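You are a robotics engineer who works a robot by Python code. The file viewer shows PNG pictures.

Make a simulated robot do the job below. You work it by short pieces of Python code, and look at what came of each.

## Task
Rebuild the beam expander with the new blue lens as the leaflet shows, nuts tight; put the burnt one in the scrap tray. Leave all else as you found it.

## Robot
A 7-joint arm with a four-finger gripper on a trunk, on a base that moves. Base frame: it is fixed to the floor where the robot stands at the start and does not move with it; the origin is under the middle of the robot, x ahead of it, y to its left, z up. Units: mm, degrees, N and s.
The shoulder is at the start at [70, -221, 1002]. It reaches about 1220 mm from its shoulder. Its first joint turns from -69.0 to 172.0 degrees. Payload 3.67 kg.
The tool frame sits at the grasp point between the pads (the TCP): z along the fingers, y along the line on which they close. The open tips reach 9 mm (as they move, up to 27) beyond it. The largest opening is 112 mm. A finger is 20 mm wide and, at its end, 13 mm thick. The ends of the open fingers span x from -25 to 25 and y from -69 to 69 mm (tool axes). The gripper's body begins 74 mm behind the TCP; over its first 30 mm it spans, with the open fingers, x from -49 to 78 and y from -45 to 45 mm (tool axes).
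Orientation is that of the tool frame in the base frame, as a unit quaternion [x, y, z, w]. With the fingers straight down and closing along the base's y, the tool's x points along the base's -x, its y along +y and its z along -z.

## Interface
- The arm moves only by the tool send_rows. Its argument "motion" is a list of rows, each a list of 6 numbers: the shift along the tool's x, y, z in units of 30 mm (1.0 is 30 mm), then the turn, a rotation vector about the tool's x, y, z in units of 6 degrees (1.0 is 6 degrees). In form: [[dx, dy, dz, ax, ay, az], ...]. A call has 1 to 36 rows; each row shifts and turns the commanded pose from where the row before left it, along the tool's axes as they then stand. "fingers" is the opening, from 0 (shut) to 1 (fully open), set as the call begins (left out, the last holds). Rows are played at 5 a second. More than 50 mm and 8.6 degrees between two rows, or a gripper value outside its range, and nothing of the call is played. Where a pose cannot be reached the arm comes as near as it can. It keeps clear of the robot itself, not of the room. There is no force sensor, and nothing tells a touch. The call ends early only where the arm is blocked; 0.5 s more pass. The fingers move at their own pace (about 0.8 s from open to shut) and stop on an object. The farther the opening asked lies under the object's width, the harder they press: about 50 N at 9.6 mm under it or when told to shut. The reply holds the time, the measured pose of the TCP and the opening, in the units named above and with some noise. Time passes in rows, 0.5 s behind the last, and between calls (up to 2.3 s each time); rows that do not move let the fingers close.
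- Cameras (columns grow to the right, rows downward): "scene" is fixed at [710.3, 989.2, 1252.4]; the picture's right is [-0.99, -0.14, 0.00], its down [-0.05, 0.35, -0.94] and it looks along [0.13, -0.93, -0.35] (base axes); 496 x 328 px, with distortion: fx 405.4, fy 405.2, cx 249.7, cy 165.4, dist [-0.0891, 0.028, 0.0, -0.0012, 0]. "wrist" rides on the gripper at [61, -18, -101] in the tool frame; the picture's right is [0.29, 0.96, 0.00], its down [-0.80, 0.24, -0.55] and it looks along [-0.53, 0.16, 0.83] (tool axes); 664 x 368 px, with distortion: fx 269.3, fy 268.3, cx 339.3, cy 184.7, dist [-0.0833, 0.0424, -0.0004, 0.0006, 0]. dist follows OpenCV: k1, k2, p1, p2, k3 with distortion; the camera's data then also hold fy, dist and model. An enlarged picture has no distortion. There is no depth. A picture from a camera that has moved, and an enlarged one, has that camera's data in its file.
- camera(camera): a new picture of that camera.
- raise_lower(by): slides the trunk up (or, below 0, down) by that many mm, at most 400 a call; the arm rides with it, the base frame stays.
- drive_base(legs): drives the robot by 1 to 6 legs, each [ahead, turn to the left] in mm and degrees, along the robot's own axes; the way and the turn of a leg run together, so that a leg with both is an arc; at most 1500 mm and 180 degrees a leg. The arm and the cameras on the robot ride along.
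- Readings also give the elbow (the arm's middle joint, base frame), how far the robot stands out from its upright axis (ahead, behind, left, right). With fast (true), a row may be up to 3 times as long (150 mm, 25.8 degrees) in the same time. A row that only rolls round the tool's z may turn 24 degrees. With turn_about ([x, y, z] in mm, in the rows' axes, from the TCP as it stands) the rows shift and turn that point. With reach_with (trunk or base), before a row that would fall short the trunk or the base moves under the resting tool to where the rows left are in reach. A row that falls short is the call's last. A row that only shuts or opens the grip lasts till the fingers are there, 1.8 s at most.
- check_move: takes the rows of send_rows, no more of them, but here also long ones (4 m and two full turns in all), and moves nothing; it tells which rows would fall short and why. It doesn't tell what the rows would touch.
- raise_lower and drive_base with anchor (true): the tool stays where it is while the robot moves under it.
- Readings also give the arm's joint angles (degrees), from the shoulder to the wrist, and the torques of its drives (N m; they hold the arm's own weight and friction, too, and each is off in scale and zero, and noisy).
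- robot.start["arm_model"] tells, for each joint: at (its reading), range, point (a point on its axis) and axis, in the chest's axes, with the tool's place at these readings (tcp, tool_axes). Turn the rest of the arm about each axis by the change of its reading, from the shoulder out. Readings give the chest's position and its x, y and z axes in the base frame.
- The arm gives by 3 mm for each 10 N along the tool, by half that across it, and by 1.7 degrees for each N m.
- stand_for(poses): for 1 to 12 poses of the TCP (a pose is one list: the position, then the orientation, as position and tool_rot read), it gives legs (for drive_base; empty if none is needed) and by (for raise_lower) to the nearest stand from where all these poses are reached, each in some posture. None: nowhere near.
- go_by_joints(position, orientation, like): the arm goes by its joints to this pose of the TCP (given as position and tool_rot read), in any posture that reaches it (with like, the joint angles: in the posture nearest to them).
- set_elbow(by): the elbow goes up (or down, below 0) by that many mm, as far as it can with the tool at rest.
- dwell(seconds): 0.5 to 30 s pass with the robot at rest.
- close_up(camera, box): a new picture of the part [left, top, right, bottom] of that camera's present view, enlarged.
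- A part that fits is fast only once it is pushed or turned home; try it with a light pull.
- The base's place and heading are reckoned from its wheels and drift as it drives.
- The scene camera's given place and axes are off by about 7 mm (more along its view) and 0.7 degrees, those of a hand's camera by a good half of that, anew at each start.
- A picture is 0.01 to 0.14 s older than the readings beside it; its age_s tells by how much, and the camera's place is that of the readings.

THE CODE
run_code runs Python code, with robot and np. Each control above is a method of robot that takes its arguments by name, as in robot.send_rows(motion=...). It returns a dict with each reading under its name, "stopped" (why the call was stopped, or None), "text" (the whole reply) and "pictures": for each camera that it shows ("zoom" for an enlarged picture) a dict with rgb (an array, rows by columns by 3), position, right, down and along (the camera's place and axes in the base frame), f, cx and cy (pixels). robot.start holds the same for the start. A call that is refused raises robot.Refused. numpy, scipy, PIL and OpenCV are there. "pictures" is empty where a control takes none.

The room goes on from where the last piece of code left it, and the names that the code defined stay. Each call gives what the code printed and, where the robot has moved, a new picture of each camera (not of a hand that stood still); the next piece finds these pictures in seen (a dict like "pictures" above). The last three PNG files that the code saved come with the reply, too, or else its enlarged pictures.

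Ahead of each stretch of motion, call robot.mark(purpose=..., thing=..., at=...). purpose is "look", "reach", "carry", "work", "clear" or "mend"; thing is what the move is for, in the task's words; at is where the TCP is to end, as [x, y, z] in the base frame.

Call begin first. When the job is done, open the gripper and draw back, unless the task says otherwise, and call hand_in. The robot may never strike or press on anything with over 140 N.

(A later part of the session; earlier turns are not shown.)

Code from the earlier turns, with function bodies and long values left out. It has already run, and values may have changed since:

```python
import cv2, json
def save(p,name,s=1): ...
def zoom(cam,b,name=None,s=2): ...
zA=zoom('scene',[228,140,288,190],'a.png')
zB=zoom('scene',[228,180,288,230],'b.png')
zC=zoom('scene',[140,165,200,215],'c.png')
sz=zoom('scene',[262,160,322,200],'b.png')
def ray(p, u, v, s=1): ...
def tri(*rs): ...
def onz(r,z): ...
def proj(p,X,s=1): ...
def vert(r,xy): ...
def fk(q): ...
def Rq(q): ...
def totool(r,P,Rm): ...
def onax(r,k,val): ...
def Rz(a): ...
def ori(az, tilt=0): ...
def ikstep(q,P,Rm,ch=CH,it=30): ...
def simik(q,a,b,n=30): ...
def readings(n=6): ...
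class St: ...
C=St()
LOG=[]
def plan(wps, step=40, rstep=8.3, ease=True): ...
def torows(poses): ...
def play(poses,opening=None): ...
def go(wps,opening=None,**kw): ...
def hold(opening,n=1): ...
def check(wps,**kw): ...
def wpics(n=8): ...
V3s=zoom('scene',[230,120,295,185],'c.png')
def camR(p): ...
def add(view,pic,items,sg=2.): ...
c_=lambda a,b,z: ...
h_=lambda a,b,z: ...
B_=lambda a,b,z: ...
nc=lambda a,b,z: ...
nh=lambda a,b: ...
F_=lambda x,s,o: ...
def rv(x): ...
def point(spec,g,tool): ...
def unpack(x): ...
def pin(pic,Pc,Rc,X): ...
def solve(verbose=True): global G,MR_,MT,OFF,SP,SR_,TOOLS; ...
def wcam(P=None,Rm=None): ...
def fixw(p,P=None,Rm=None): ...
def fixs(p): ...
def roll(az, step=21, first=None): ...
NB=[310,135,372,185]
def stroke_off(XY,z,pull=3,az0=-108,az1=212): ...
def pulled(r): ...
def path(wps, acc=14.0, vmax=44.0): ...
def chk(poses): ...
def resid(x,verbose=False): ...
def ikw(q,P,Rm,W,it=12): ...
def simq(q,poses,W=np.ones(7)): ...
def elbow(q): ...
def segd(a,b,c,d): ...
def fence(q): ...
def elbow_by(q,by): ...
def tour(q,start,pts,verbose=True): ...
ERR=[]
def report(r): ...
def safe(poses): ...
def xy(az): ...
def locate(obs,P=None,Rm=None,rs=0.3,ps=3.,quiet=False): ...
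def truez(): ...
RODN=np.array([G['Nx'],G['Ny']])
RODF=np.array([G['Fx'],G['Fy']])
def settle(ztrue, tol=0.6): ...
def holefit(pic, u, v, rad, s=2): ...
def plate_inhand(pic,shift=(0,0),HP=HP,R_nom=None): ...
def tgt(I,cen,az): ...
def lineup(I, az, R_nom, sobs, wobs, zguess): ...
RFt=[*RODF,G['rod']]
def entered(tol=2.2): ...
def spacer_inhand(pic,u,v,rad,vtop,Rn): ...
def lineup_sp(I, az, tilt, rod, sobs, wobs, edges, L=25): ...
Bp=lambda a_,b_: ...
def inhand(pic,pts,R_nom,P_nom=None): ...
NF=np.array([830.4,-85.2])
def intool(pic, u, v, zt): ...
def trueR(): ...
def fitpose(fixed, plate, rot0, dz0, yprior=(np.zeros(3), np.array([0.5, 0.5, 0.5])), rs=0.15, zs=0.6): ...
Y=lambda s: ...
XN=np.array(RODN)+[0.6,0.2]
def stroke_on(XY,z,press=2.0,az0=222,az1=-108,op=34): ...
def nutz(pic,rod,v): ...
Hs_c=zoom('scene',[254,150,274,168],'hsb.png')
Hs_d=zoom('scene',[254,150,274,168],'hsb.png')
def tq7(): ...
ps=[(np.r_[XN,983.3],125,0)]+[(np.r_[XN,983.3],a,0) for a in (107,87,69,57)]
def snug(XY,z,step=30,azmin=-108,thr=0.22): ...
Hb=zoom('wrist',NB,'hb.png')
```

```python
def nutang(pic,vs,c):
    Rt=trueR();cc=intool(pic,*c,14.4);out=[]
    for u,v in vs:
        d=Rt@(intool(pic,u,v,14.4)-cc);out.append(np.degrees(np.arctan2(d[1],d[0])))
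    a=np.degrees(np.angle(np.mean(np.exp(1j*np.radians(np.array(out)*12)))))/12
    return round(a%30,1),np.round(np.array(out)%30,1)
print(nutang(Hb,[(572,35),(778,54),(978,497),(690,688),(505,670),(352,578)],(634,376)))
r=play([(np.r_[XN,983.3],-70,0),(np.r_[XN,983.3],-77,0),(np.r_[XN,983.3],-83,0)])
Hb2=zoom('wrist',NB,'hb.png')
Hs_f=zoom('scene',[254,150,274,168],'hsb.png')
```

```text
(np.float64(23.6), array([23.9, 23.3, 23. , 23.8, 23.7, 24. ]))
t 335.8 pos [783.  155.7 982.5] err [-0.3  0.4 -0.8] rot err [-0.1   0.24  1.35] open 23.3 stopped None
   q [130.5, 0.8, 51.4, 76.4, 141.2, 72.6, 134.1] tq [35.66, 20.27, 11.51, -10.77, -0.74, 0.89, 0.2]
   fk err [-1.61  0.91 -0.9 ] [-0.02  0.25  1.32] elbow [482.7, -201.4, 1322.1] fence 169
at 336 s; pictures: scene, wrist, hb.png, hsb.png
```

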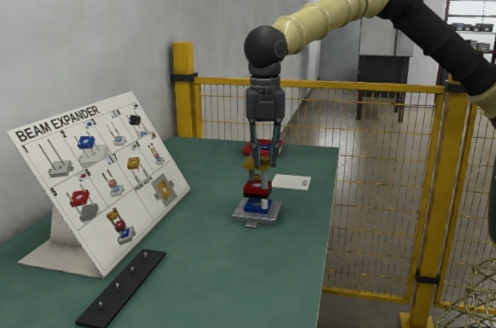

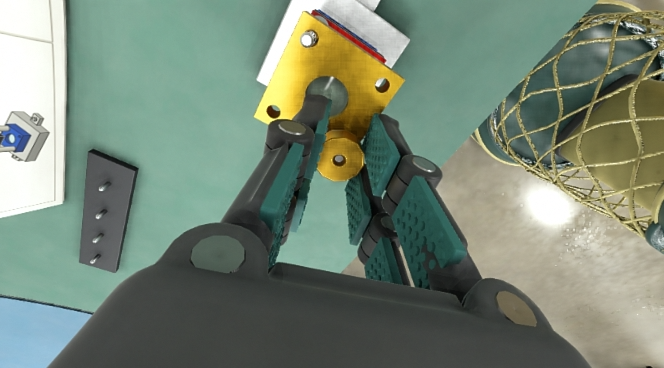

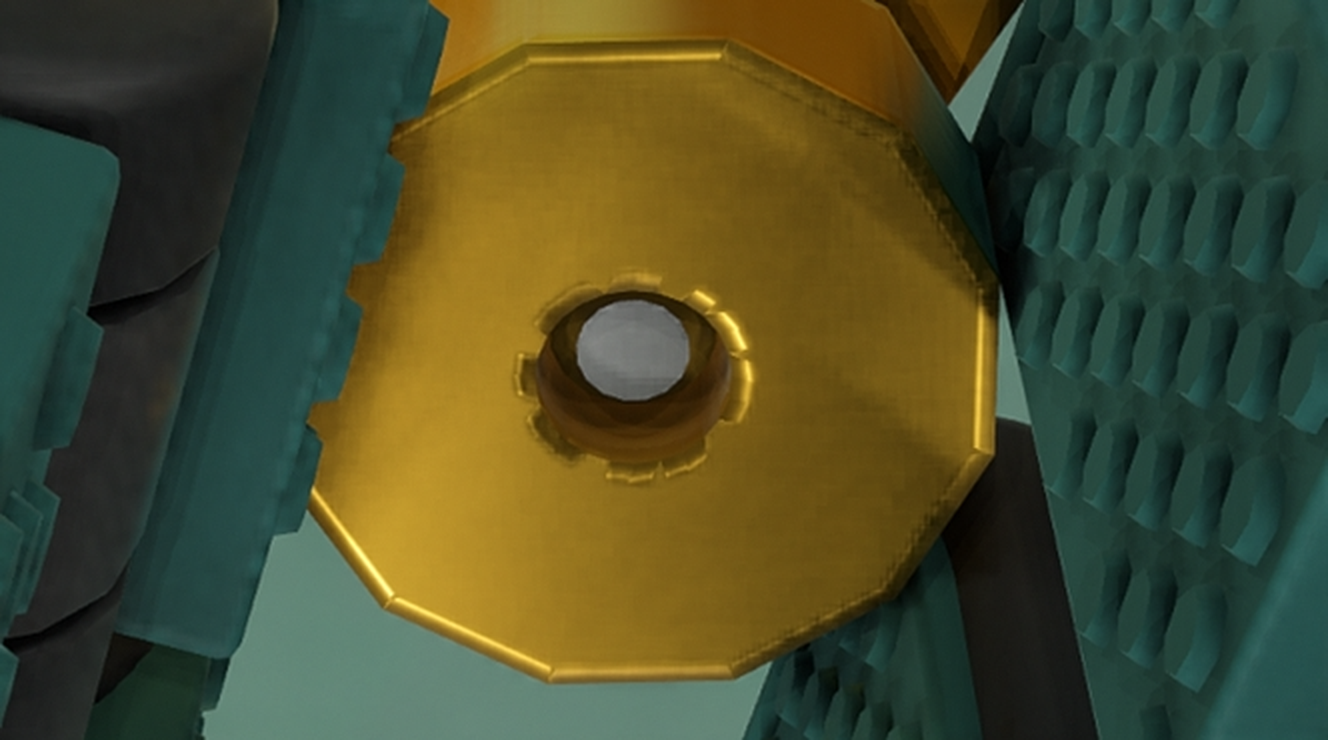

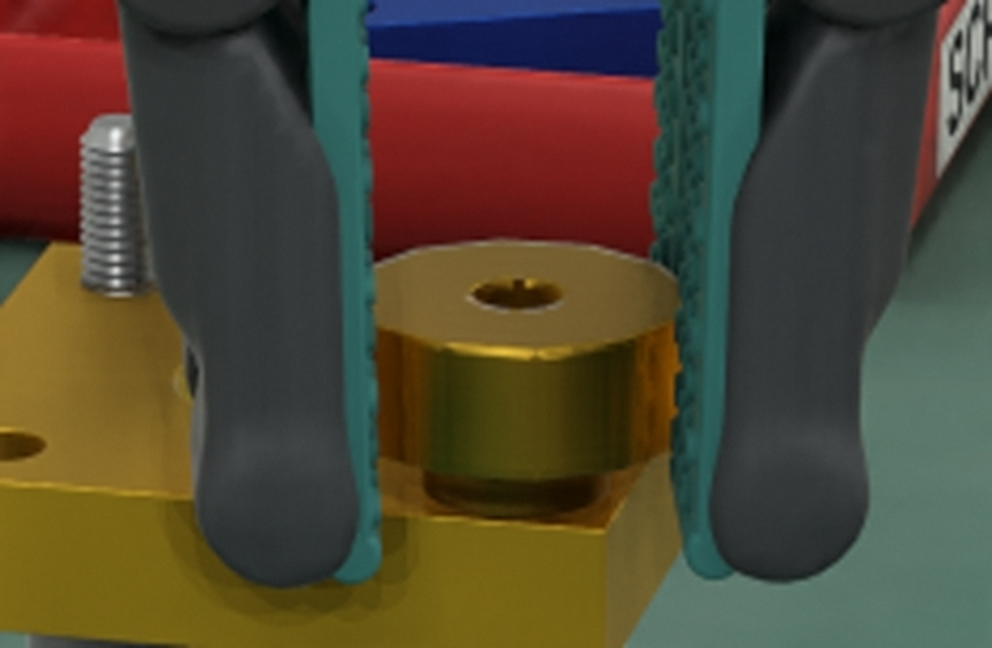

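```python
print(nutang(Hb2,[(526,43),(727,42),(994,455),(733,680),(551,683),(387,606)],(634,376)))
r=play([(np.r_[XN,983.3],-91,0),(np.r_[XN,983.3],-99,0),(np.r_[XN,983.3],-105,0)])
Hb3=zoom('wrist',NB,'hb.png')
Hs_g=zoom('scene',[254,150,274,168],'hsb.png')
```

```text
(np.float64(11.4), array([11.1, 11.4, 11.2, 11.2, 11.8, 11.8]))
t 336.8 pos [783.  155.8 982.4] err [-0.3  0.5 -0.9] rot err [0.11 0.23 1.6 ] open 23.3 stopped None
   q [132.6, -1.0, 47.5, 76.4, 145.9, 70.6, 153.2] tq [34.3, 19.24, 10.52, -11.9, -0.68, 0.58, -0.04]
   fk err [-1.38  0.63 -1.61] [0.24 0.35 1.47] elbow [470.1, -185.4, 1333.5] fence 172
at 337 s; pictures: scene, wrist, hb.png, hsb.png
```

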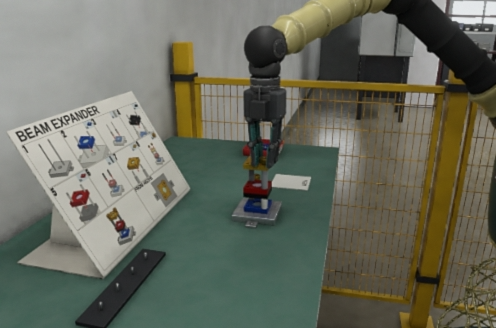

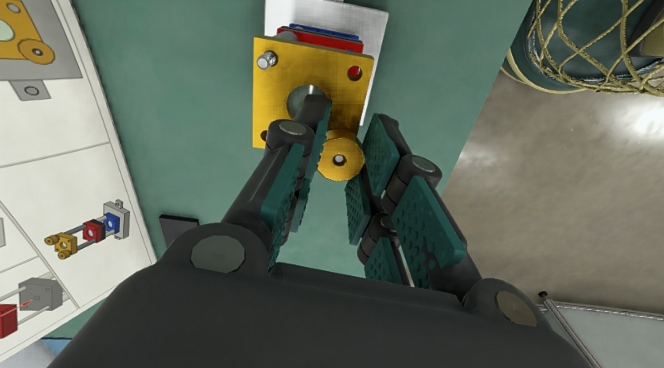

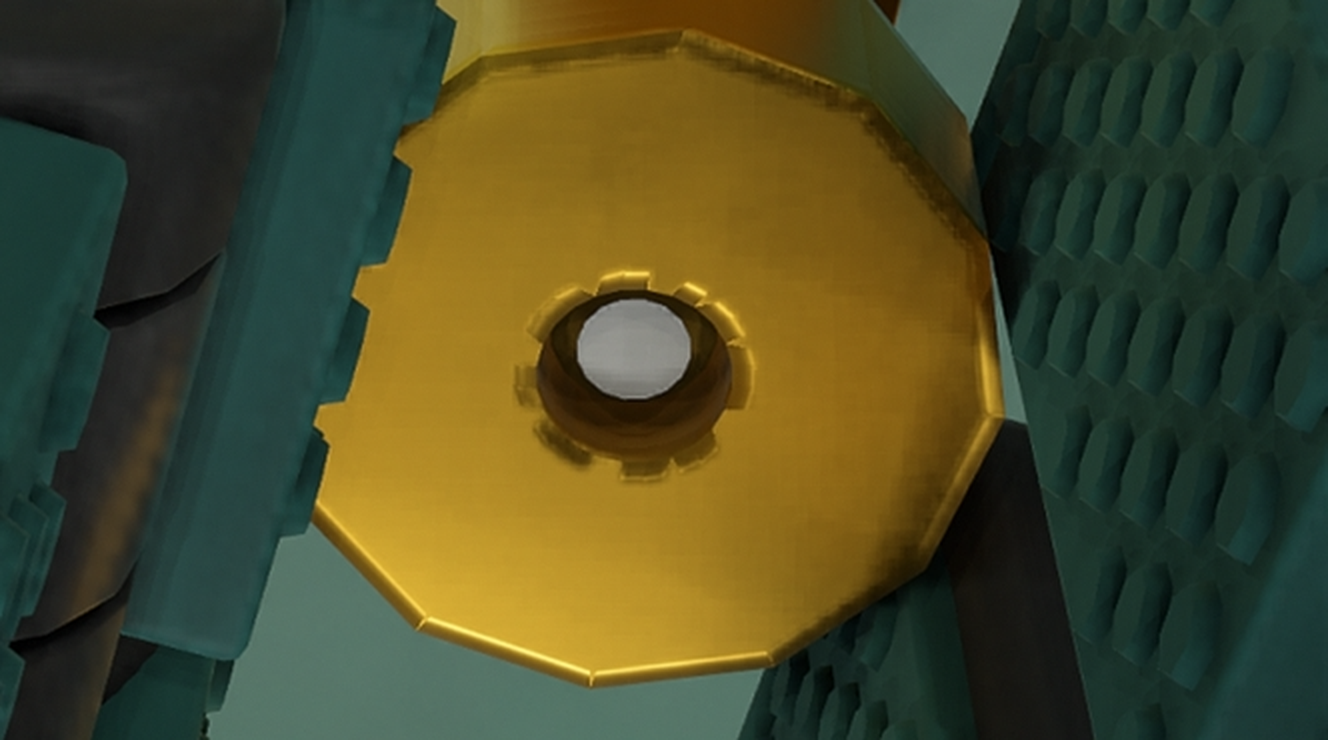

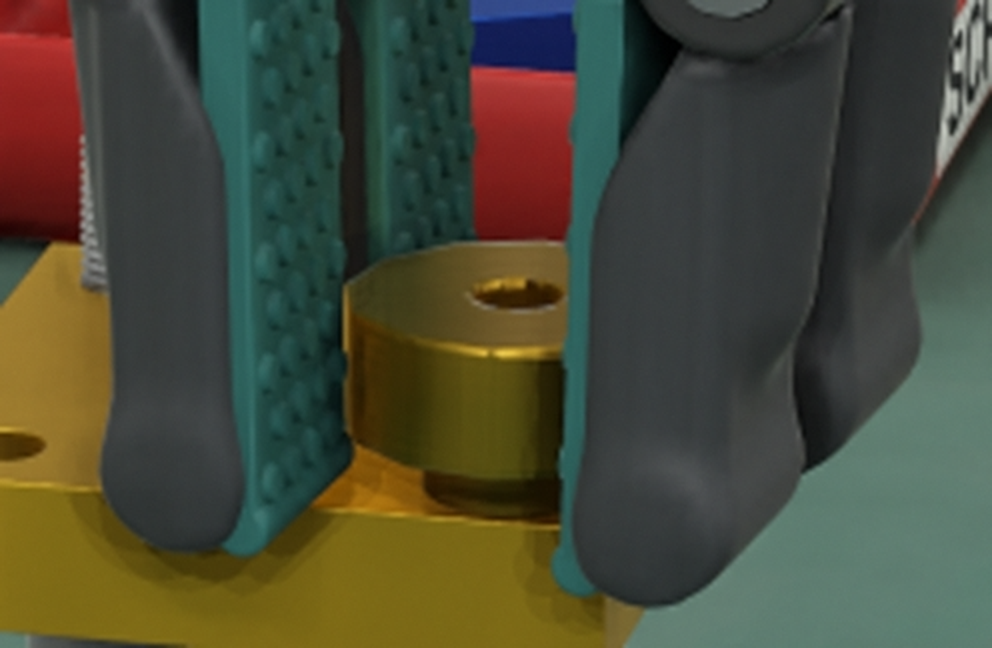

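```python
print(nutang(Hb3,[(684,29),(480,55),(1003,418),(771,667),(591,687),(418,628)],(634,375)))
import os, glob
fs=sorted(glob.glob('*.png'),key=os.path.getmtime);print(os.getcwd(),[(f) for f in fs])
pics=[k for k,v in globals().items() if isinstance(v,dict) and 'rgb' in v]
print([(k,round(globals()[k]['f']),np.round(globals()[k]['position']).tolist()) for k in pics])
for r_ in LOG[:24]:
    R_=Rq(r_['tool_rot']);print(r_['time_s'],r_['position'],round(np.degrees(np.arctan2(R_[1,0],R_[0,0])),1),r_['opening'],r_['joint torques'][6],list(r_['pictures'].keys()))
```

```text
(np.float64(26.2), array([26.2, 26.4, 25.9, 25.9, 26.5, 26.5]))
/workdir/runs/start0 ['leaf.png', 'asm.png', 'rack.png', 'c0.png', 'c1.png', 'a.png', 'b.png', 'c.png', 'hs2.png', 'ha.png', 'hc.png', 'hs3.png', 'hn.png', 'hw1.png', 'hw2.png', 'hw.png', 'hs.png', 'hsa.png', 'hb.png', 'hsb.png']
[('zA', 2624, [710.0, 989.0, 1252.0]), ('zB', 2615, [710.0, 989.0, 1252.0]), ('zC', 2606, [710.0, 989.0, 1252.0]), ('S0', 405, [710.0, 989.0, 1252.0]), ('W0', 269, [354.0, 287.0, 1122.0]), ('wz', 952, [354.0, 287.0, 1122.0]), ('sz', 3270, [710.0, 989.0, 1252.0]), ('rk', 1346, [710.0, 989.0, 1252.0]), ('tr', 2866, [710.0, 989.0, 1252.0]), ('S', 405, [710.0, 989.0, 1252.0]), ('gz', 975, [710.0, 989.0, 1252.0]), ('f1', 560, [354.0, 287.0, 1122.0]), ('f2', 530, [354.0, 287.0, 1122.0]), ('q', 700, [854.0, 35.0, 984.0]), ('V1a', 848, [788.0, 207.0, 1131.0]), ('V1b', 1400, [788.0, 207.0, 1131.0]), ('V1s', 1180, [710.0, 989.0, 1252.0]), ('V1c', 731, [788.0, 207.0, 1131.0]), ('V1f', 742, [788.0, 207.0, 1131.0]), ('V1g', 743, [788.0, 207.0, 1131.0]), ('V2a', 788, [860.0, 143.0, 1113.0]), ('V2b', 936, [860.0, 143.0, 1113.0]), ('V2s', 1087, [710.0, 989.0, 1252.0]), ('V2c', 730, [860.0, 143.0, 1113.0]), ('V2f', 745, [860.0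, 143.0, 1113.0]), ('V2g', 748, [860.0, 143.0, 1113.0]), ('V3a', 669, [804.0, 80.0, 1098.0]), ('V3b', 857, [804.0, 80.0, 1098.0]), ('V3s', 2016, [710.0, 989.0, 1252.0]), ('V3f', 813, [804.0, 80.0, 1098.0]), ('V3g', 889, [804.0, 80.0, 1098.0]), ('c2', 700, [822.0, -20.0, 956.0]), ('Sf', 405, [704.0, 996.0, 1249.0]), ('trf', 2866, [704.0, 996.0, 1249.0]), ('V4b', 635, [824.0, -24.0, 951.0]), ('V5a', 512, [790.0, 195.0, 1069.0]), ('V5s', 2918, [710.0, 989.0, 1252.0]), ('Y0', 512, [791.0, 195.0, 1070.0]), ('Y0s', 2918, [710.0, 989.0, 1252.0]), ('Y1', 512, [853.0, -100.0, 949.0]), ('Y2', 512, [853.0, -100.0, 948.0]), ('V6a', 700, [838.0, 159.0, 1101.0]), ('V6b', 1276, [838.0, 159.0, 1101.0]), ('L1', 980, [838.0, 157.0, 1040.0]), ('L2', 980, [803.0, 199.0, 1040.0]), ('V7a', 483, [746.0, 156.0, 1053.0]), ('V7s', 1453, [704.0, 997.0, 1249.0]), ('R0p', 542, [750.0, 156.0, 1029.0]), ('R1p', 542, [753.0, 156.0, 1120.0]), ('R1s', 2912, [704.0, 997.0, 1249.0]), ('K0', 542, [751.0, 158.0, 1018.0]), ('K1', 542, [751.0, 157.0, 1019.0]), ('V8', 377, [721.0, 156.0, 1006.0]), ('SNp', 514, [729.0, 159.0, 994.0]), ('SFp', 514, [763.0, 114.0, 994.0]), ('B0', 542, [752.0, 155.0, 982.0]), ('B1p', 542, [752.0, 154.0, 982.0]), ('N0', 542, [687.0, -59.0, 968.0]), ('t', 2866, [710.0, 989.0, 1252.0]), ('N1', 542, [687.0, -58.0, 967.0]), ('H', 736, [790.0, 194.0, 1098.0]), ('H2', 1633, [749.0, 157.0, 1115.0]), ('Hs', 4108, [710.0, 989.0, 1252.0]), ('g', 512, [855.0, -102.0, 949.0]), ('Hs2', 2185, [710.0, 989.0, 1252.0]), ('Hs3', 1456, [710.0, 989.0, 1252.0]), ('Ha', 1934, [791.0, 197.0, 1078.0]), ('Hb', 1979, [829.0, 109.0, 1084.0]), ('Hc', 4376, [710.0, 989.0, 1252.0]), ('Hn', 700, [857.0, 32.0, 951.0]), ('Hnf', 1398, [788.0, 199.0, 1075.0]), ('S_', 1456, [704.0, 997.0, 1249.0]), ('Hw', 572, [742.0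, 106.0, 1091.0]), ('Hw1', 2135, [740.0, 108.0, 1100.0]), ('Hw2', 1192, [740.0, 108.0, 1100.0]), ('Hs_a', 6041, [710.0, 989.0, 1252.0]), ('Hs_b', 6041, [710.0, 989.0, 1252.0]), ('Hs_c', 6041, [710.0, 989.0, 1252.0]), ('Hs_d', 6041, [710.0, 989.0, 1252.0]), ('Hs_e', 6041, [710.0, 989.0, 1252.0]), ('Hb2', 1979, [810.0, 97.0, 1084.0]), ('Hs_f', 6041, [710.0, 989.0, 1252.0]), ('Hb3', 1979, [786.0, 91.0, 1083.0]), ('Hs_g', 6041, [710.0, 989.0, 1252.0])]
3.7 [783.0, 143.8, 1028.9] 70.0 76.0 -0.21 []
6.8 [794.2, 142.3, 1012.5] -15.1 58.0 -0.23 []
9.9 [795.1, 144.5, 997.1] -99.7 37.9 -0.25 []
11.6 [782.8, 156.1, 981.2] -107.7 35.9 -0.26 []
12.2 [783.3, 155.2, 981.2] -107.6 22.2 -0.25 []
13.7 [783.3, 155.5, 981.3] -70.2 22.1 -0.27 []
17.2 [782.5, 154.7, 981.7] -148.0 22.1 -0.28 []
17.6 [782.5, 154.7, 981.7] -148.0 22.1 -0.34 []
18.4 [783.7, 154.0, 983.9] -148.0 34.5 -0.31 []
21.9 [782.4, 155.4, 983.0] -108.1 34.5 -0.26 []
22.7 [783.5, 155.2, 983.2] -108.0 22.4 -0.23 []
26.6 [783.1, 155.4, 982.5] -147.6 22.1 -0.29 []
27.4 [783.1, 156.1, 985.0] -148.0 34.3 -0.26 []
31.0 [783.4, 154.8, 983.7] -108.0 34.3 -0.36 []
31.5 [781.9, 155.3, 983.9] -108.0 22.6 -0.35 []
35.3 [781.4, 155.1, 984.3] -147.6 22.6 -0.22 []
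36.0 [781.8, 154.7, 984.2] -148.1 33.5 -0.19 []
39.7 [783.0, 154.5, 984.5] -108.0 33.5 -0.28 []
40.2 [783.0, 155.2, 984.9] -108.0 22.5 -0.43 []
44.0 [782.2, 155.3, 986.2] -147.6 22.5 -0.26 []
44.6 [783.8, 154.3, 986.4] -148.1 33.8 -0.24 []
48.3 [782.5, 155.6, 984.6] -108.0 33.8 -0.25 []
48.8 [782.1, 156.6, 985.4] -108.0 22.4 -0.29 []
52.6 [781.5, 155.3, 989.8] -148.1 22.4 -0.3 []
at 337 s; pictures: none, as the robot has not moved
```

```python
def warp(src,dst):
    h,w=dst['rgb'].shape[:2]
    Kd=np.array([[dst['f'],0,dst['cx']],[0,dst['f'],dst['cy']],[0,0,1]]);Ks=np.array([[src['f'],0,src['cx']],[0,src['f'],src['cy']],[0,0,1]])
    Rd=np.stack([dst['right'],dst['down'],dst['along']],1);Rs=np.stack([src['right'],src['down'],src['along']],1)
    Hm=Ks@Rs.T@Rd@np.linalg.inv(Kd)
    return cv2.warpPerspective(np.array(src['rgb']),Hm,(w,h),flags=cv2.INTER_CUBIC|cv2.WARP_INVERSE_MAP)
from PIL import Image
a=warp(sz,Hs_f);b=np.array(Hs_f['rgb'])
im=np.concatenate([a[90:300,150:380],b[90:300,150:380]],1)
Image.fromarray(im).resize((im.shape[1]*3,im.shape[0]*3),Image.BICUBIC).save('cmp.png')
```

```text
at 337 s; pictures: cmp.png
```

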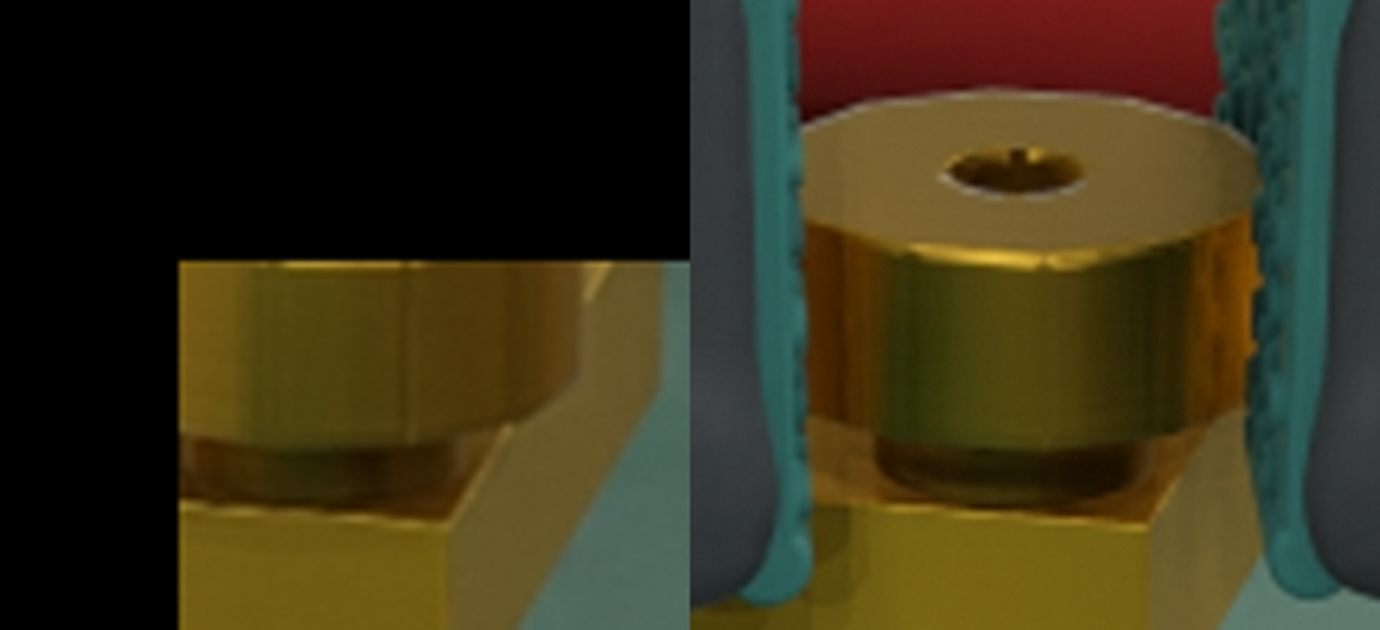

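```python
ims=[warp(p,Hs_f)[90:300,150:380] for p in (zA,zB,zC,V3s)]+[np.array(Hs_f['rgb'])[90:300,150:380],np.array(Hs_g['rgb'])[90:300,150:380]]
im=np.concatenate([np.concatenate(ims[:3],1),np.concatenate(ims[3:],1)],0)
Image.fromarray(im).resize((im.shape[1]*2,im.shape[0]*2),Image.BICUBIC).save('cmp.png')
```

```text
at 337 s; pictures: cmp.png
```

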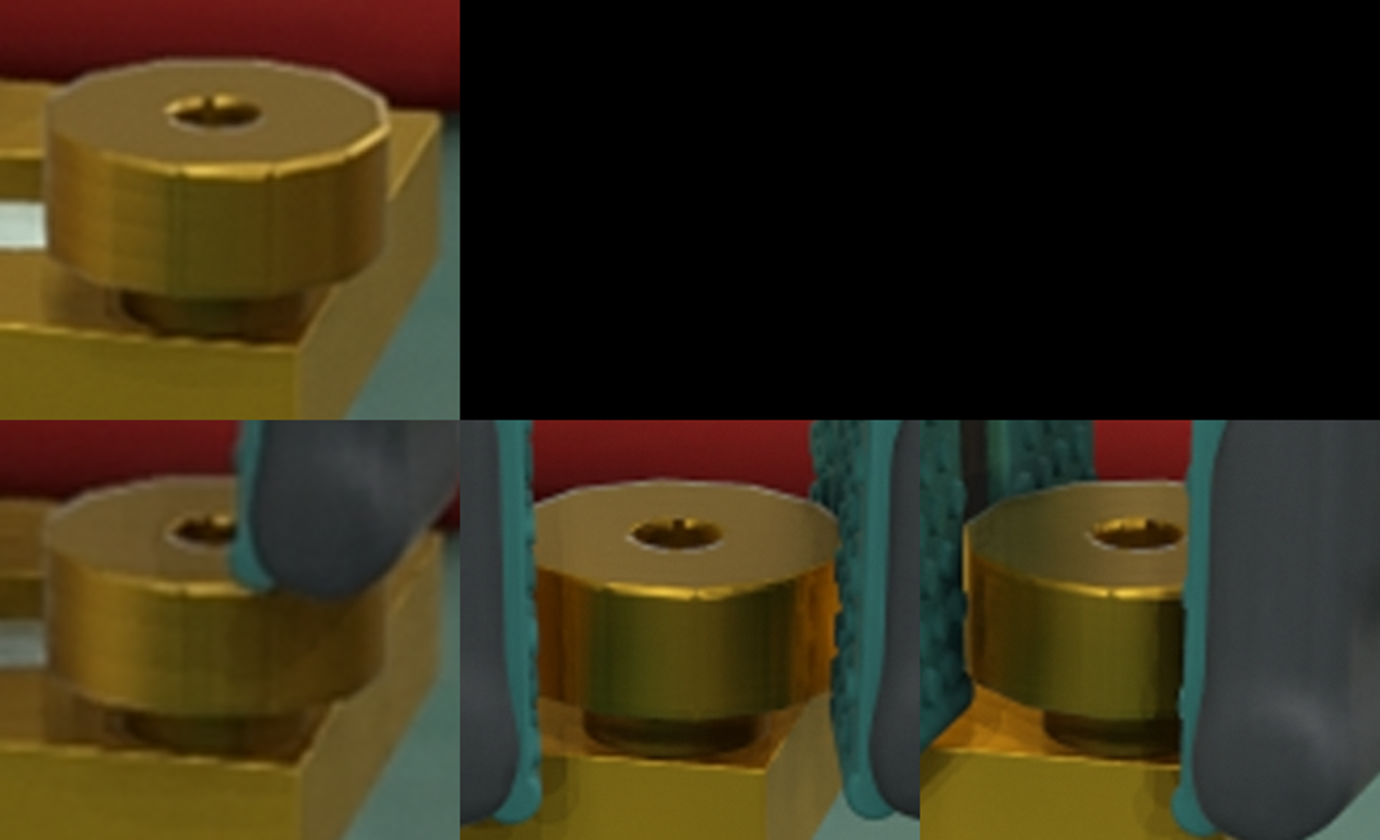

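```python
robot.mark(purpose='clear',thing='nut',at=[float(XN[0]),float(XN[1]),1004.0])
ps=[(C.P.copy(),C.az+1.0,0)]*2+[(p,C.az+1.0,t) for p,a,t in path([(np.r_[XN,1005],C.az,0,25)])]
r=play(safe(ps),36)
Hs_h=zoom('scene',[254,150,274,168],'hsb.png')
if not r['stopped']:
    robot.mark(purpose='reach',thing='nut',at=[830.4,-85.2,849.5])
    ps=path([(np.array([812,10,1012]),-22,0,44,60),(np.r_[NF+[0.8,0],878],47.5,0,44)])
    print([(np.round(p[0]).tolist(),round(p[1])) for p in ps])
    r=play(safe(ps))
Hn=zoom('wrist',[270,90,420,230],'hn.png')
```

```text
predicted: rows 5 fence 172 joint margins [36. 22. 99. 68. 18. 43. 18.] end q [134.  -1.  48.  75. 146.  72. 153.]
t 338.3 pos [ 784.1  156.  1005.7] err [0.8 0.7 0.7] rot err [0.2  0.3  0.19] open 36.0 stopped None
   q [133.6, -0.9, 48.0, 75.1, 146.5, 72.7, 152.9] tq [32.25, 15.12, 9.93, -10.52, -0.35, 0.68, -0.23]
   fk err [-0.63 -0.35  0.81] [0.13 0.28 0.18] elbow [464.3, -187.7, 1341.1] fence 172
[([784.0, 153.0, 1005.0], -103), ([785.0, 146.0, 1005.0], -99), ([787.0, 135.0, 1006.0], -93), ([790.0, 121.0, 1007.0], -85), ([793.0, 107.0, 1007.0], -77), ([796.0, 92.0, 1008.0], -69), ([799.0, 78.0, 1009.0], -60), ([801.0, 64.0, 1009.0], -52), ([804.0, 50.0, 1009.0], -44), ([807.0, 36.0, 1006.0], -36), ([809.0, 23.0, 1002.0], -28), ([812.0, 10.0, 996.0], -20), ([815.0, -2.0, 987.0], -12), ([817.0, -14.0, 976.0], -4), ([819.0, -26.0, 962.0], 4), ([821.0, -37.0, 946.0], 12), ([824.0, -48.0, 931.0], 20), ([826.0, -59.0, 915.0], 28), ([828.0, -70.0, 900.0], 36), ([830.0, -78.0, 888.0], 42), ([831.0, -83.0, 880.0], 46), ([831.0, -85.0, 878.0], 48)]
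   predicted: rows 22 fence 99 joint margins [36. 22. 84. 58. 18. 35. 20.] end q [115.  27.  63.  86. 113.  78.   4.]
t 343.0 pos [831.5 -87.7 877.5] err [ 0.3 -2.5 -0.5] rot err [ 0.37  0.29 -0.06] open 36.0 stopped None
   q [114.7, 27.6, 63.4, 86.3, 113.6, 77.9, 3.5] tq [36.15, -1.17, 20.19, -4.84, -0.29, 0.55, -0.26]
   fk err [-0.58 -0.59 -0.66] [ 0.3   0.33 -0.01] elbow [508.8, -434.3, 1183.3] fence 98
at 343 s; pictures: scene, wrist, hsb.png, hn.png
```

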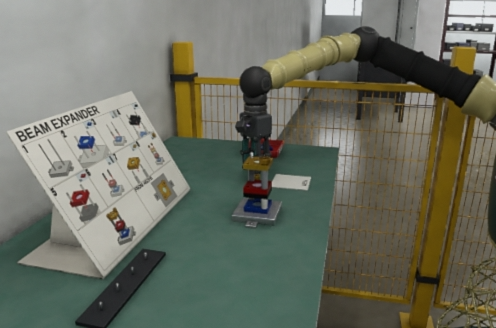

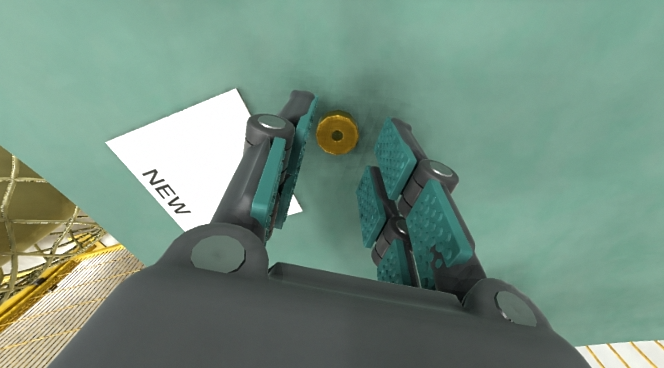

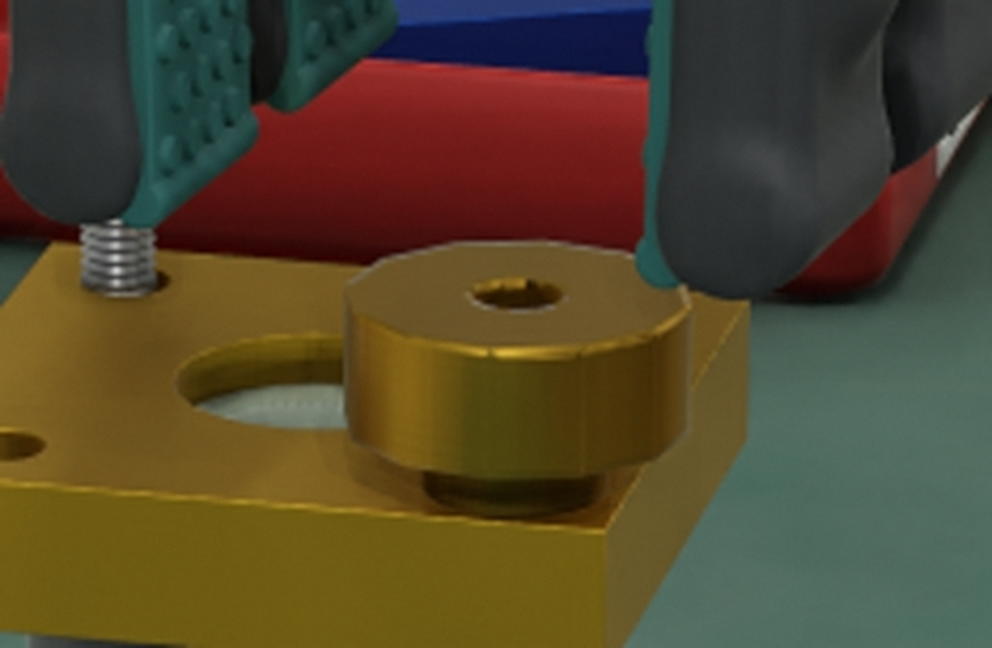

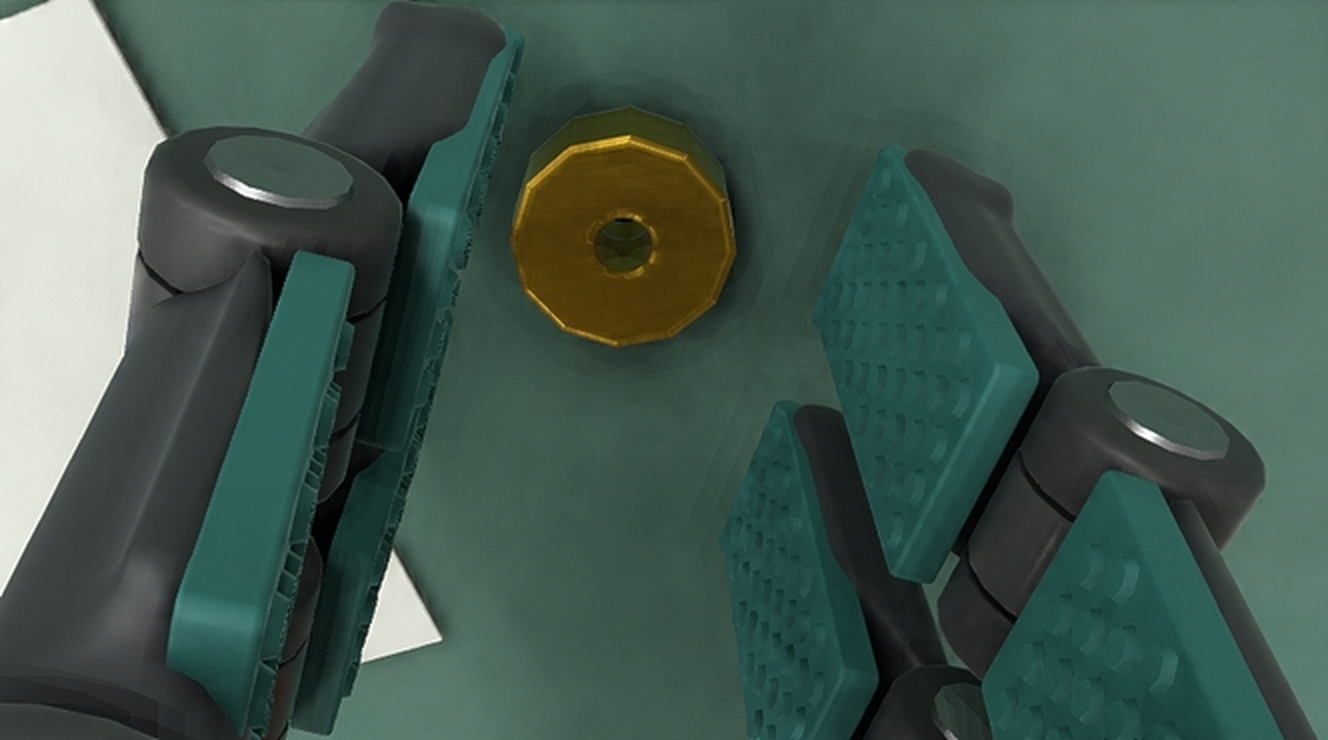

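```python
pt=intool(Hn,623,245,877.3-835);dw=trueR()@pt-trueR()@np.array([-0.3,0,18]);print(pt,dw)
PF=C.P[:2]+dw[:2];print(PF)
r=play(safe(path([(np.r_[PF,850.2],47.5,0,14)])))
if not r['stopped']: r=hold(12)
Hn=zoom('wrist',[270,90,420,230],'hn.png')
Hb=zoom('wrist',NB,'hb.png')
```

```text
[ 0.93 -1.31 42.3 ] [ -0.26   1.95 -24.29]
[830.94 -83.25]
   predicted: rows 3 fence 94 joint margins [ 56.  50.  84.  57.  51.  38. 168.] end q [113.  27.  63.  87. 112.  76.   4.]
t 344.0 pos [829.5 -83.5 850.5] err [-1.44 -0.25  0.3 ] rot err [ 0.33  0.39 -0.11] open 36.0 stopped None
   q [113.3, 27.3, 62.6, 86.8, 112.5, 76.0, 4.3] tq [36.13, -1.48, 20.14, -4.74, -0.23, 0.46, -0.3]
   fk err [-0.46  0.61  0.06] [ 0.26  0.28 -0.14] elbow [516.5, -433.2, 1176.0] fence 94
t 344.8 pos [831.  -84.3 851.4] err [ 0.06 -1.05  1.2 ] rot err [ 0.37  0.29 -0.11] open 21.9 stopped None
   q [113.3, 27.3, 62.6, 86.8, 112.5, 76.1, 4.2] tq [36.02, -2.1, 20.25, -5.53, -0.23, 0.57, -0.23]
   fk err [-0.7   0.31  0.06] [ 0.18  0.35 -0.04] elbow [516.5, -433.2, 1176.0] fence 94
at 345 s; pictures: scene, wrist, hn.png, hb.png
```

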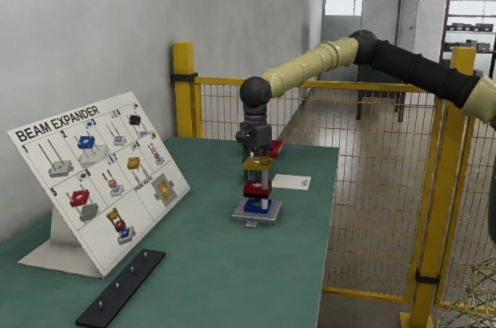

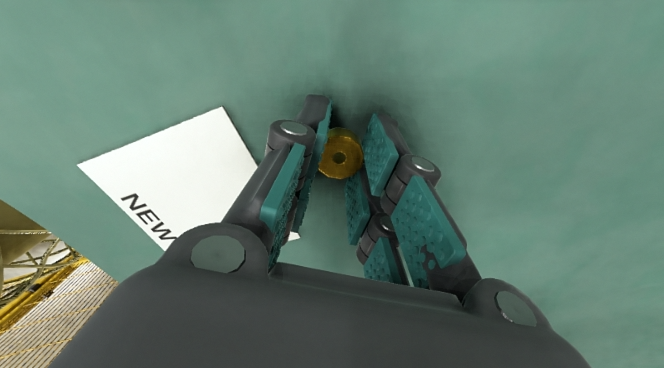

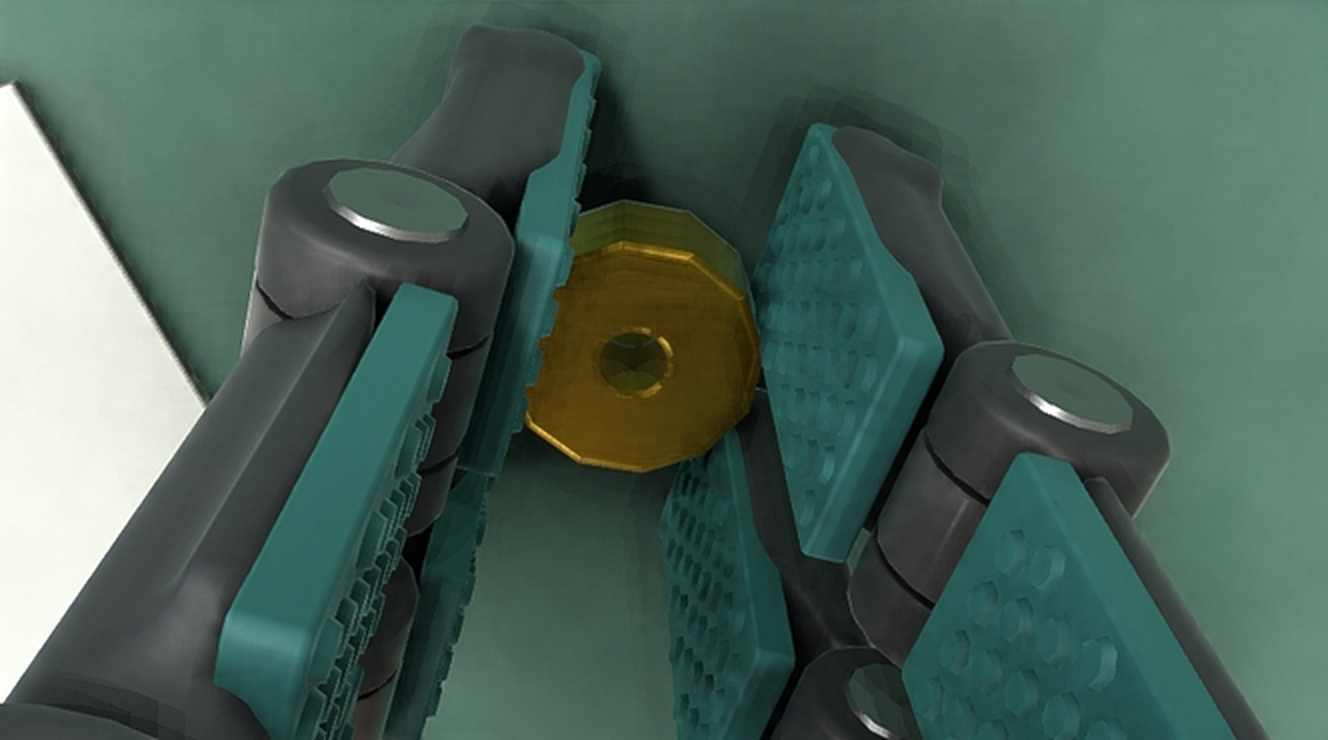

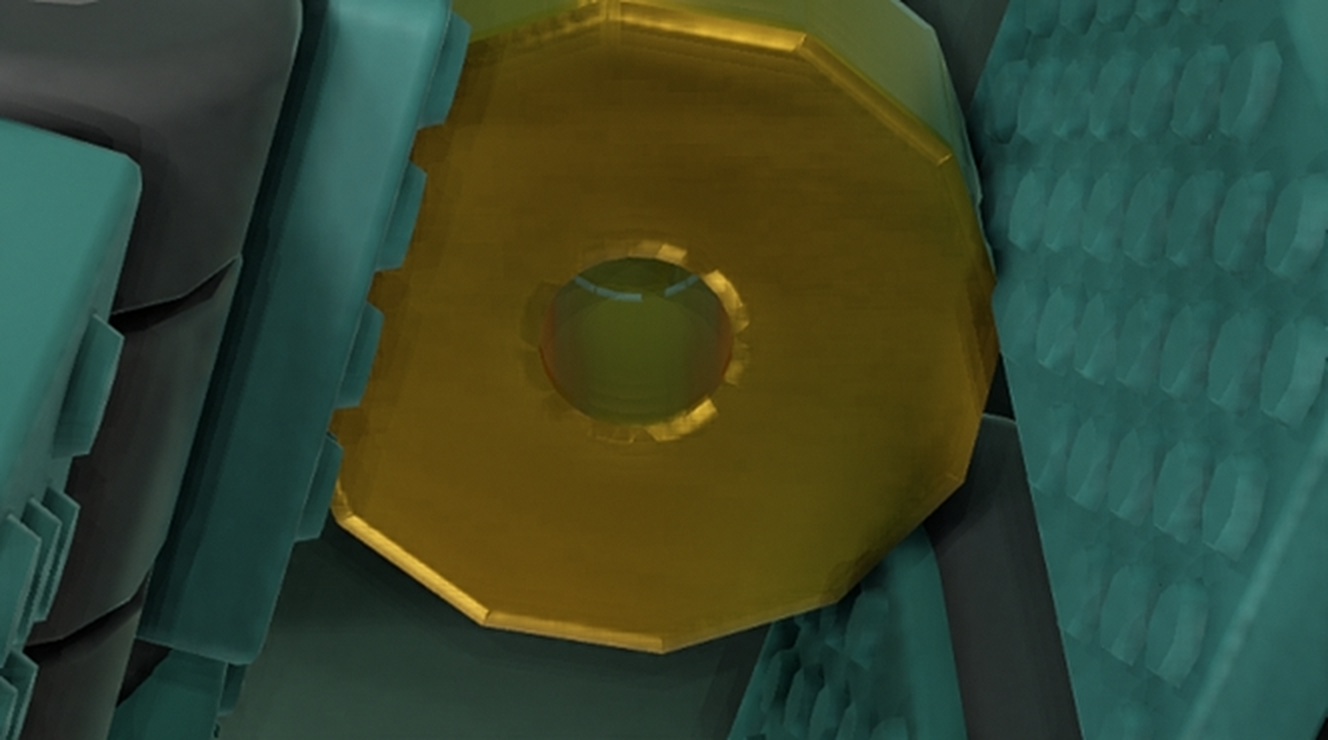

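```python
print(intool(Hb,636,341,15.6))
XF=np.array(RODF)+[0.7,0.3]
robot.mark(purpose='carry',thing='nut',at=[float(XF[0]),float(XF[1]),991.0])
ps=path([(np.r_[PF,890],57,0,30,15),(np.array([826,-10,1016]),150,0,44,60),(np.r_[XF,1016],214,0,44,14),(np.r_[XF,1000.3],222,0,20)])
print([(np.round(p[0]).tolist(),round(p[1])) for p in ps])
r=play(safe(ps))
Hw=zoom('wrist',[250,40,450,230],'hw.png')
Hs=zoom('scene',[236,136,276,168],'hs.png')
```

```text
[ 0.55 -0.05 15.6 ]
[([831.0, -83.0, 855.0], 49), ([831.0, -83.0, 871.0], 52), ([831.0, -81.0, 890.0], 59), ([830.0, -76.0, 903.0], 67), ([830.0, -69.0, 914.0], 75), ([830.0, -63.0, 925.0], 83), ([829.0, -57.0, 936.0], 91), ([829.0, -50.0, 946.0], 99), ([828.0, -44.0, 957.0], 107), ([828.0, -38.0, 968.0], 115), ([827.0, -31.0, 978.0], 123), ([827.0, -23.0, 987.0], 131), ([826.0, -14.0, 995.0], 139), ([826.0, -5.0, 1002.0], 147), ([825.0, 6.0, 1007.0], 155), ([824.0, 18.0, 1012.0], 163), ([824.0, 31.0, 1015.0], 171), ([823.0, 45.0, 1016.0], 179), ([822.0, 60.0, 1016.0], 187), ([821.0, 75.0, 1016.0], 195), ([820.0, 90.0, 1016.0], 203), ([819.0, 104.0, 1015.0], 211), ([819.0, 110.0, 1009.0], 217), ([819.0, 111.0, 1003.0], 221), ([819.0, 111.0, 1000.0], 222)]
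   predicted: rows 25 fence 95 joint margins [55. 35. 61. 57. 51. 19. 11.] end q [ 109.   12.   86.   73.  108.   95. -161.]
t 350.2 pos [817.3 111.9 999.8] err [-1.51  0.75 -0.5 ] rot err [0.21 0.08 0.2 ] open 21.9 stopped None
   q [109.0, 11.8, 85.9, 73.1, 107.9, 95.1, -160.7] tq [37.62, 5.83, 19.57, -3.8, -0.3, 0.6, -0.25]
   fk err [-1.35 -0.02  0.19] [ 0.16 -0.02  0.16] elbow [560.3, -296.2, 1165.5] fence 149
at 350 s; pictures: scene, wrist, hw.png, hs.png
```

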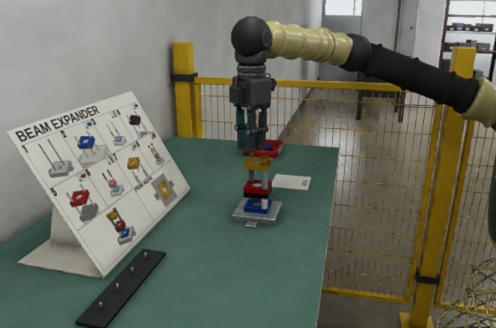

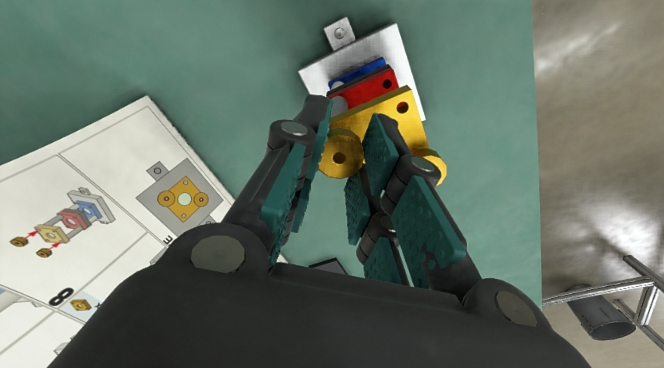

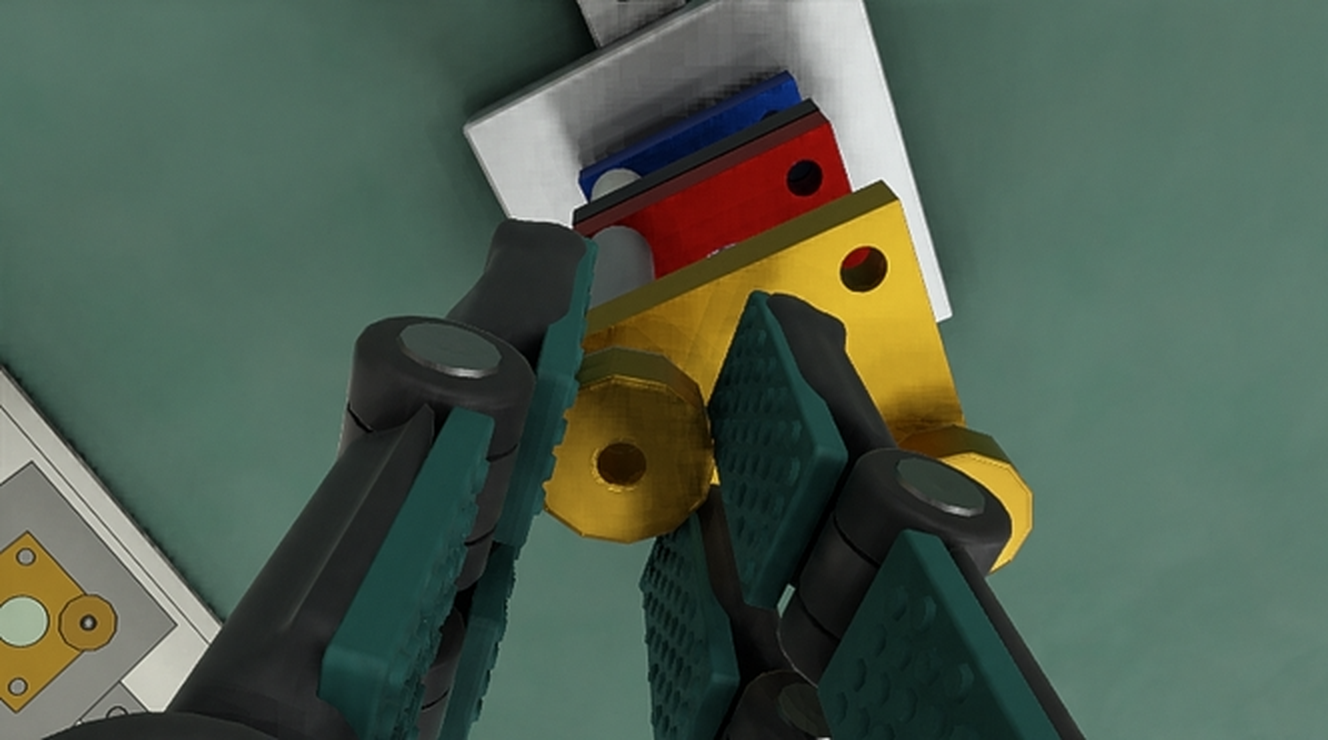

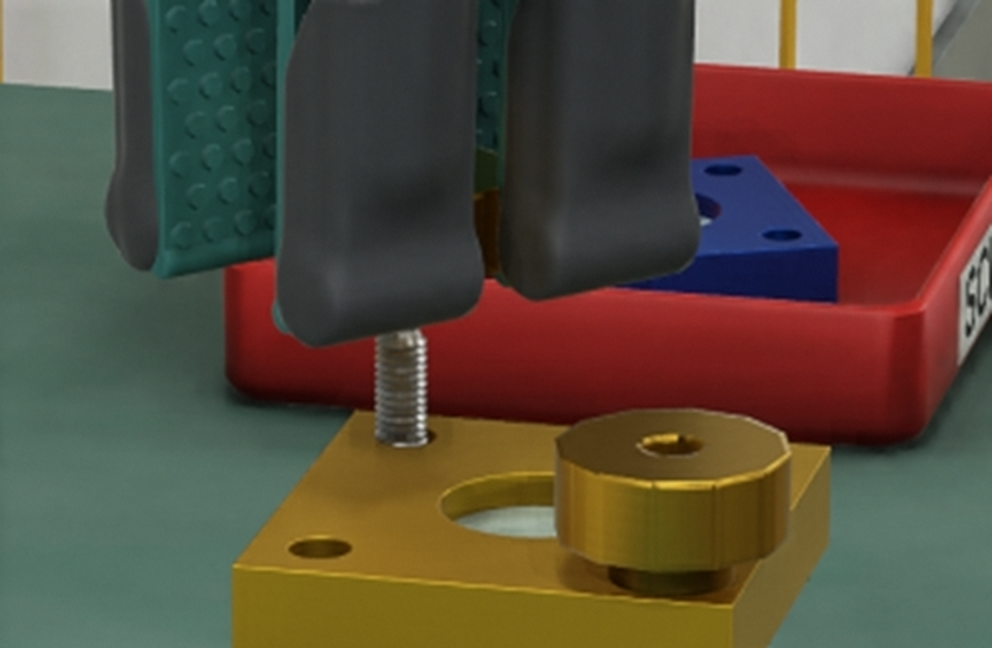

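```python
Pc,Rc=wcam()
print([pin(Hw,Pc,Rc,X).round() for X in (Bp(1,-1),Bp(-1,1),Y(c_(-1,-1,'yt')),Y(h_(-1,-1,'yt')))])
fixed=[(Hw,Bp(1,-1),464,129,2),(Hw,Bp(-1,1),952,318,2)]
plate=[(Hw,Y(c_(-1,-1,'yt')),898,199,1.5),(Hw,Y(h_(-1,-1,'yt')),863,269,1.5)]
P_,R_,x=fitpose(fixed,plate,np.array([0.18,0.03,0.18]),-0.4,yprior=(np.array([-0.38,0.12,-0.09]),np.array([.2,.2,.2])))
nb=P_+R_@np.array([0.5,0,30.5]);print('nut bottom',nb,'- rod',nb-np.array(RFt))
```

```text
[array([465., 127.]), array([957., 314.]), array([899., 194.]), array([863., 265.])]
true-cmd [-0.7  -0.37 -0.11] rot [0.1  0.07 0.2 ] plate [-0.4   0.05 -0.06] sd [0.29 0.36 0.54 0.12 0.12 0.13 0.19 0.19 0.19] res [-0.8 -0.2  0.7 -0.5  0.3  0.  -0.3  0.4 -0.5  0.2  0.1  0.5 -0.1 -0.3  0.2]
nut bottom [817.7  110.49 969.69] - rod [-0.41 -0.36  4.02]
at 350 s; pictures: none, as the robot has not moved
```

```python
XF1=XF+[0.35,0.3]
r=play(safe([(np.r_[XF1,z],222,0) for z in [999,997,994.5,992,990.3]]))
ok=entered(1.2)
Hb0=zoom('wrist',NB,'ha.png')
if ok:
    XF=np.array(RODF)+[0.7,0.3]
    robot.mark(purpose='work',thing='nut',at=[float(XF[0]),float(XF[1]),985.5])
    ps=[(np.r_[XF,988],222,0),(np.r_[XF,986],221,0),(np.r_[XF,985.0],215,0)]
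    d=-108-215;n=int(np.ceil(abs(d)/22));w=[0.7]+[1.]*n+[0.5]
    ps+=[(np.r_[XF,985.0],215+d*s,0) for s in np.cumsum(w)/np.sum(w)]
    r=play(safe(ps))
    Hb=zoom('wrist',NB,'hb.png')
FB=[242,144,262,162]
Fs_a=zoom('scene',FB,'hsb.png')
```

```text
predicted: rows 5 fence 149 joint margins [61. 35. 61. 71. 56. 20. 11.] end q [ 108.   12.   86.   73.  107.   95. -160.]
t 352.1 pos [818.3 112.1 991.7] err [-0.86  0.65  1.4 ] rot err [ 0.26 -0.02  0.09] open 21.9 stopped None
   q [108.5, 11.9, 85.6, 73.4, 107.7, 94.5, -160.5] tq [37.12, 5.14, 19.39, -4.6, -0.55, 0.68, -0.32]
   fk err [-0.93 -0.21  0.69] [0.25 0.1  0.03] elbow [560.2, -292.3, 1164.8] fence 149
z above command 1.04
   predicted: rows 20 fence 149 joint margins [37. 22. 62. 70. 15. 21. 12.] end q [133.  -1.  42.  74. 149.  70. 151.]
t 356.5 pos [817.3 111.1 986.8] err [-1.51 -0.05  1.8 ] rot err [ 0.16 -0.03  0.02] open 21.9 stopped None
   q [133.5, -0.9, 41.4, 73.8, 150.1, 70.2, 150.6] tq [31.94, 12.74, 8.24, -9.61, -0.39, 0.7, -0.22]
   fk err [-1.78  0.89  1.53] [0.18 0.04 0.12] elbow [464.9, -190.7, 1339.4] fence 172
at 356 s; pictures: scene, wrist, ha.png, hb.png, hsb.png
```

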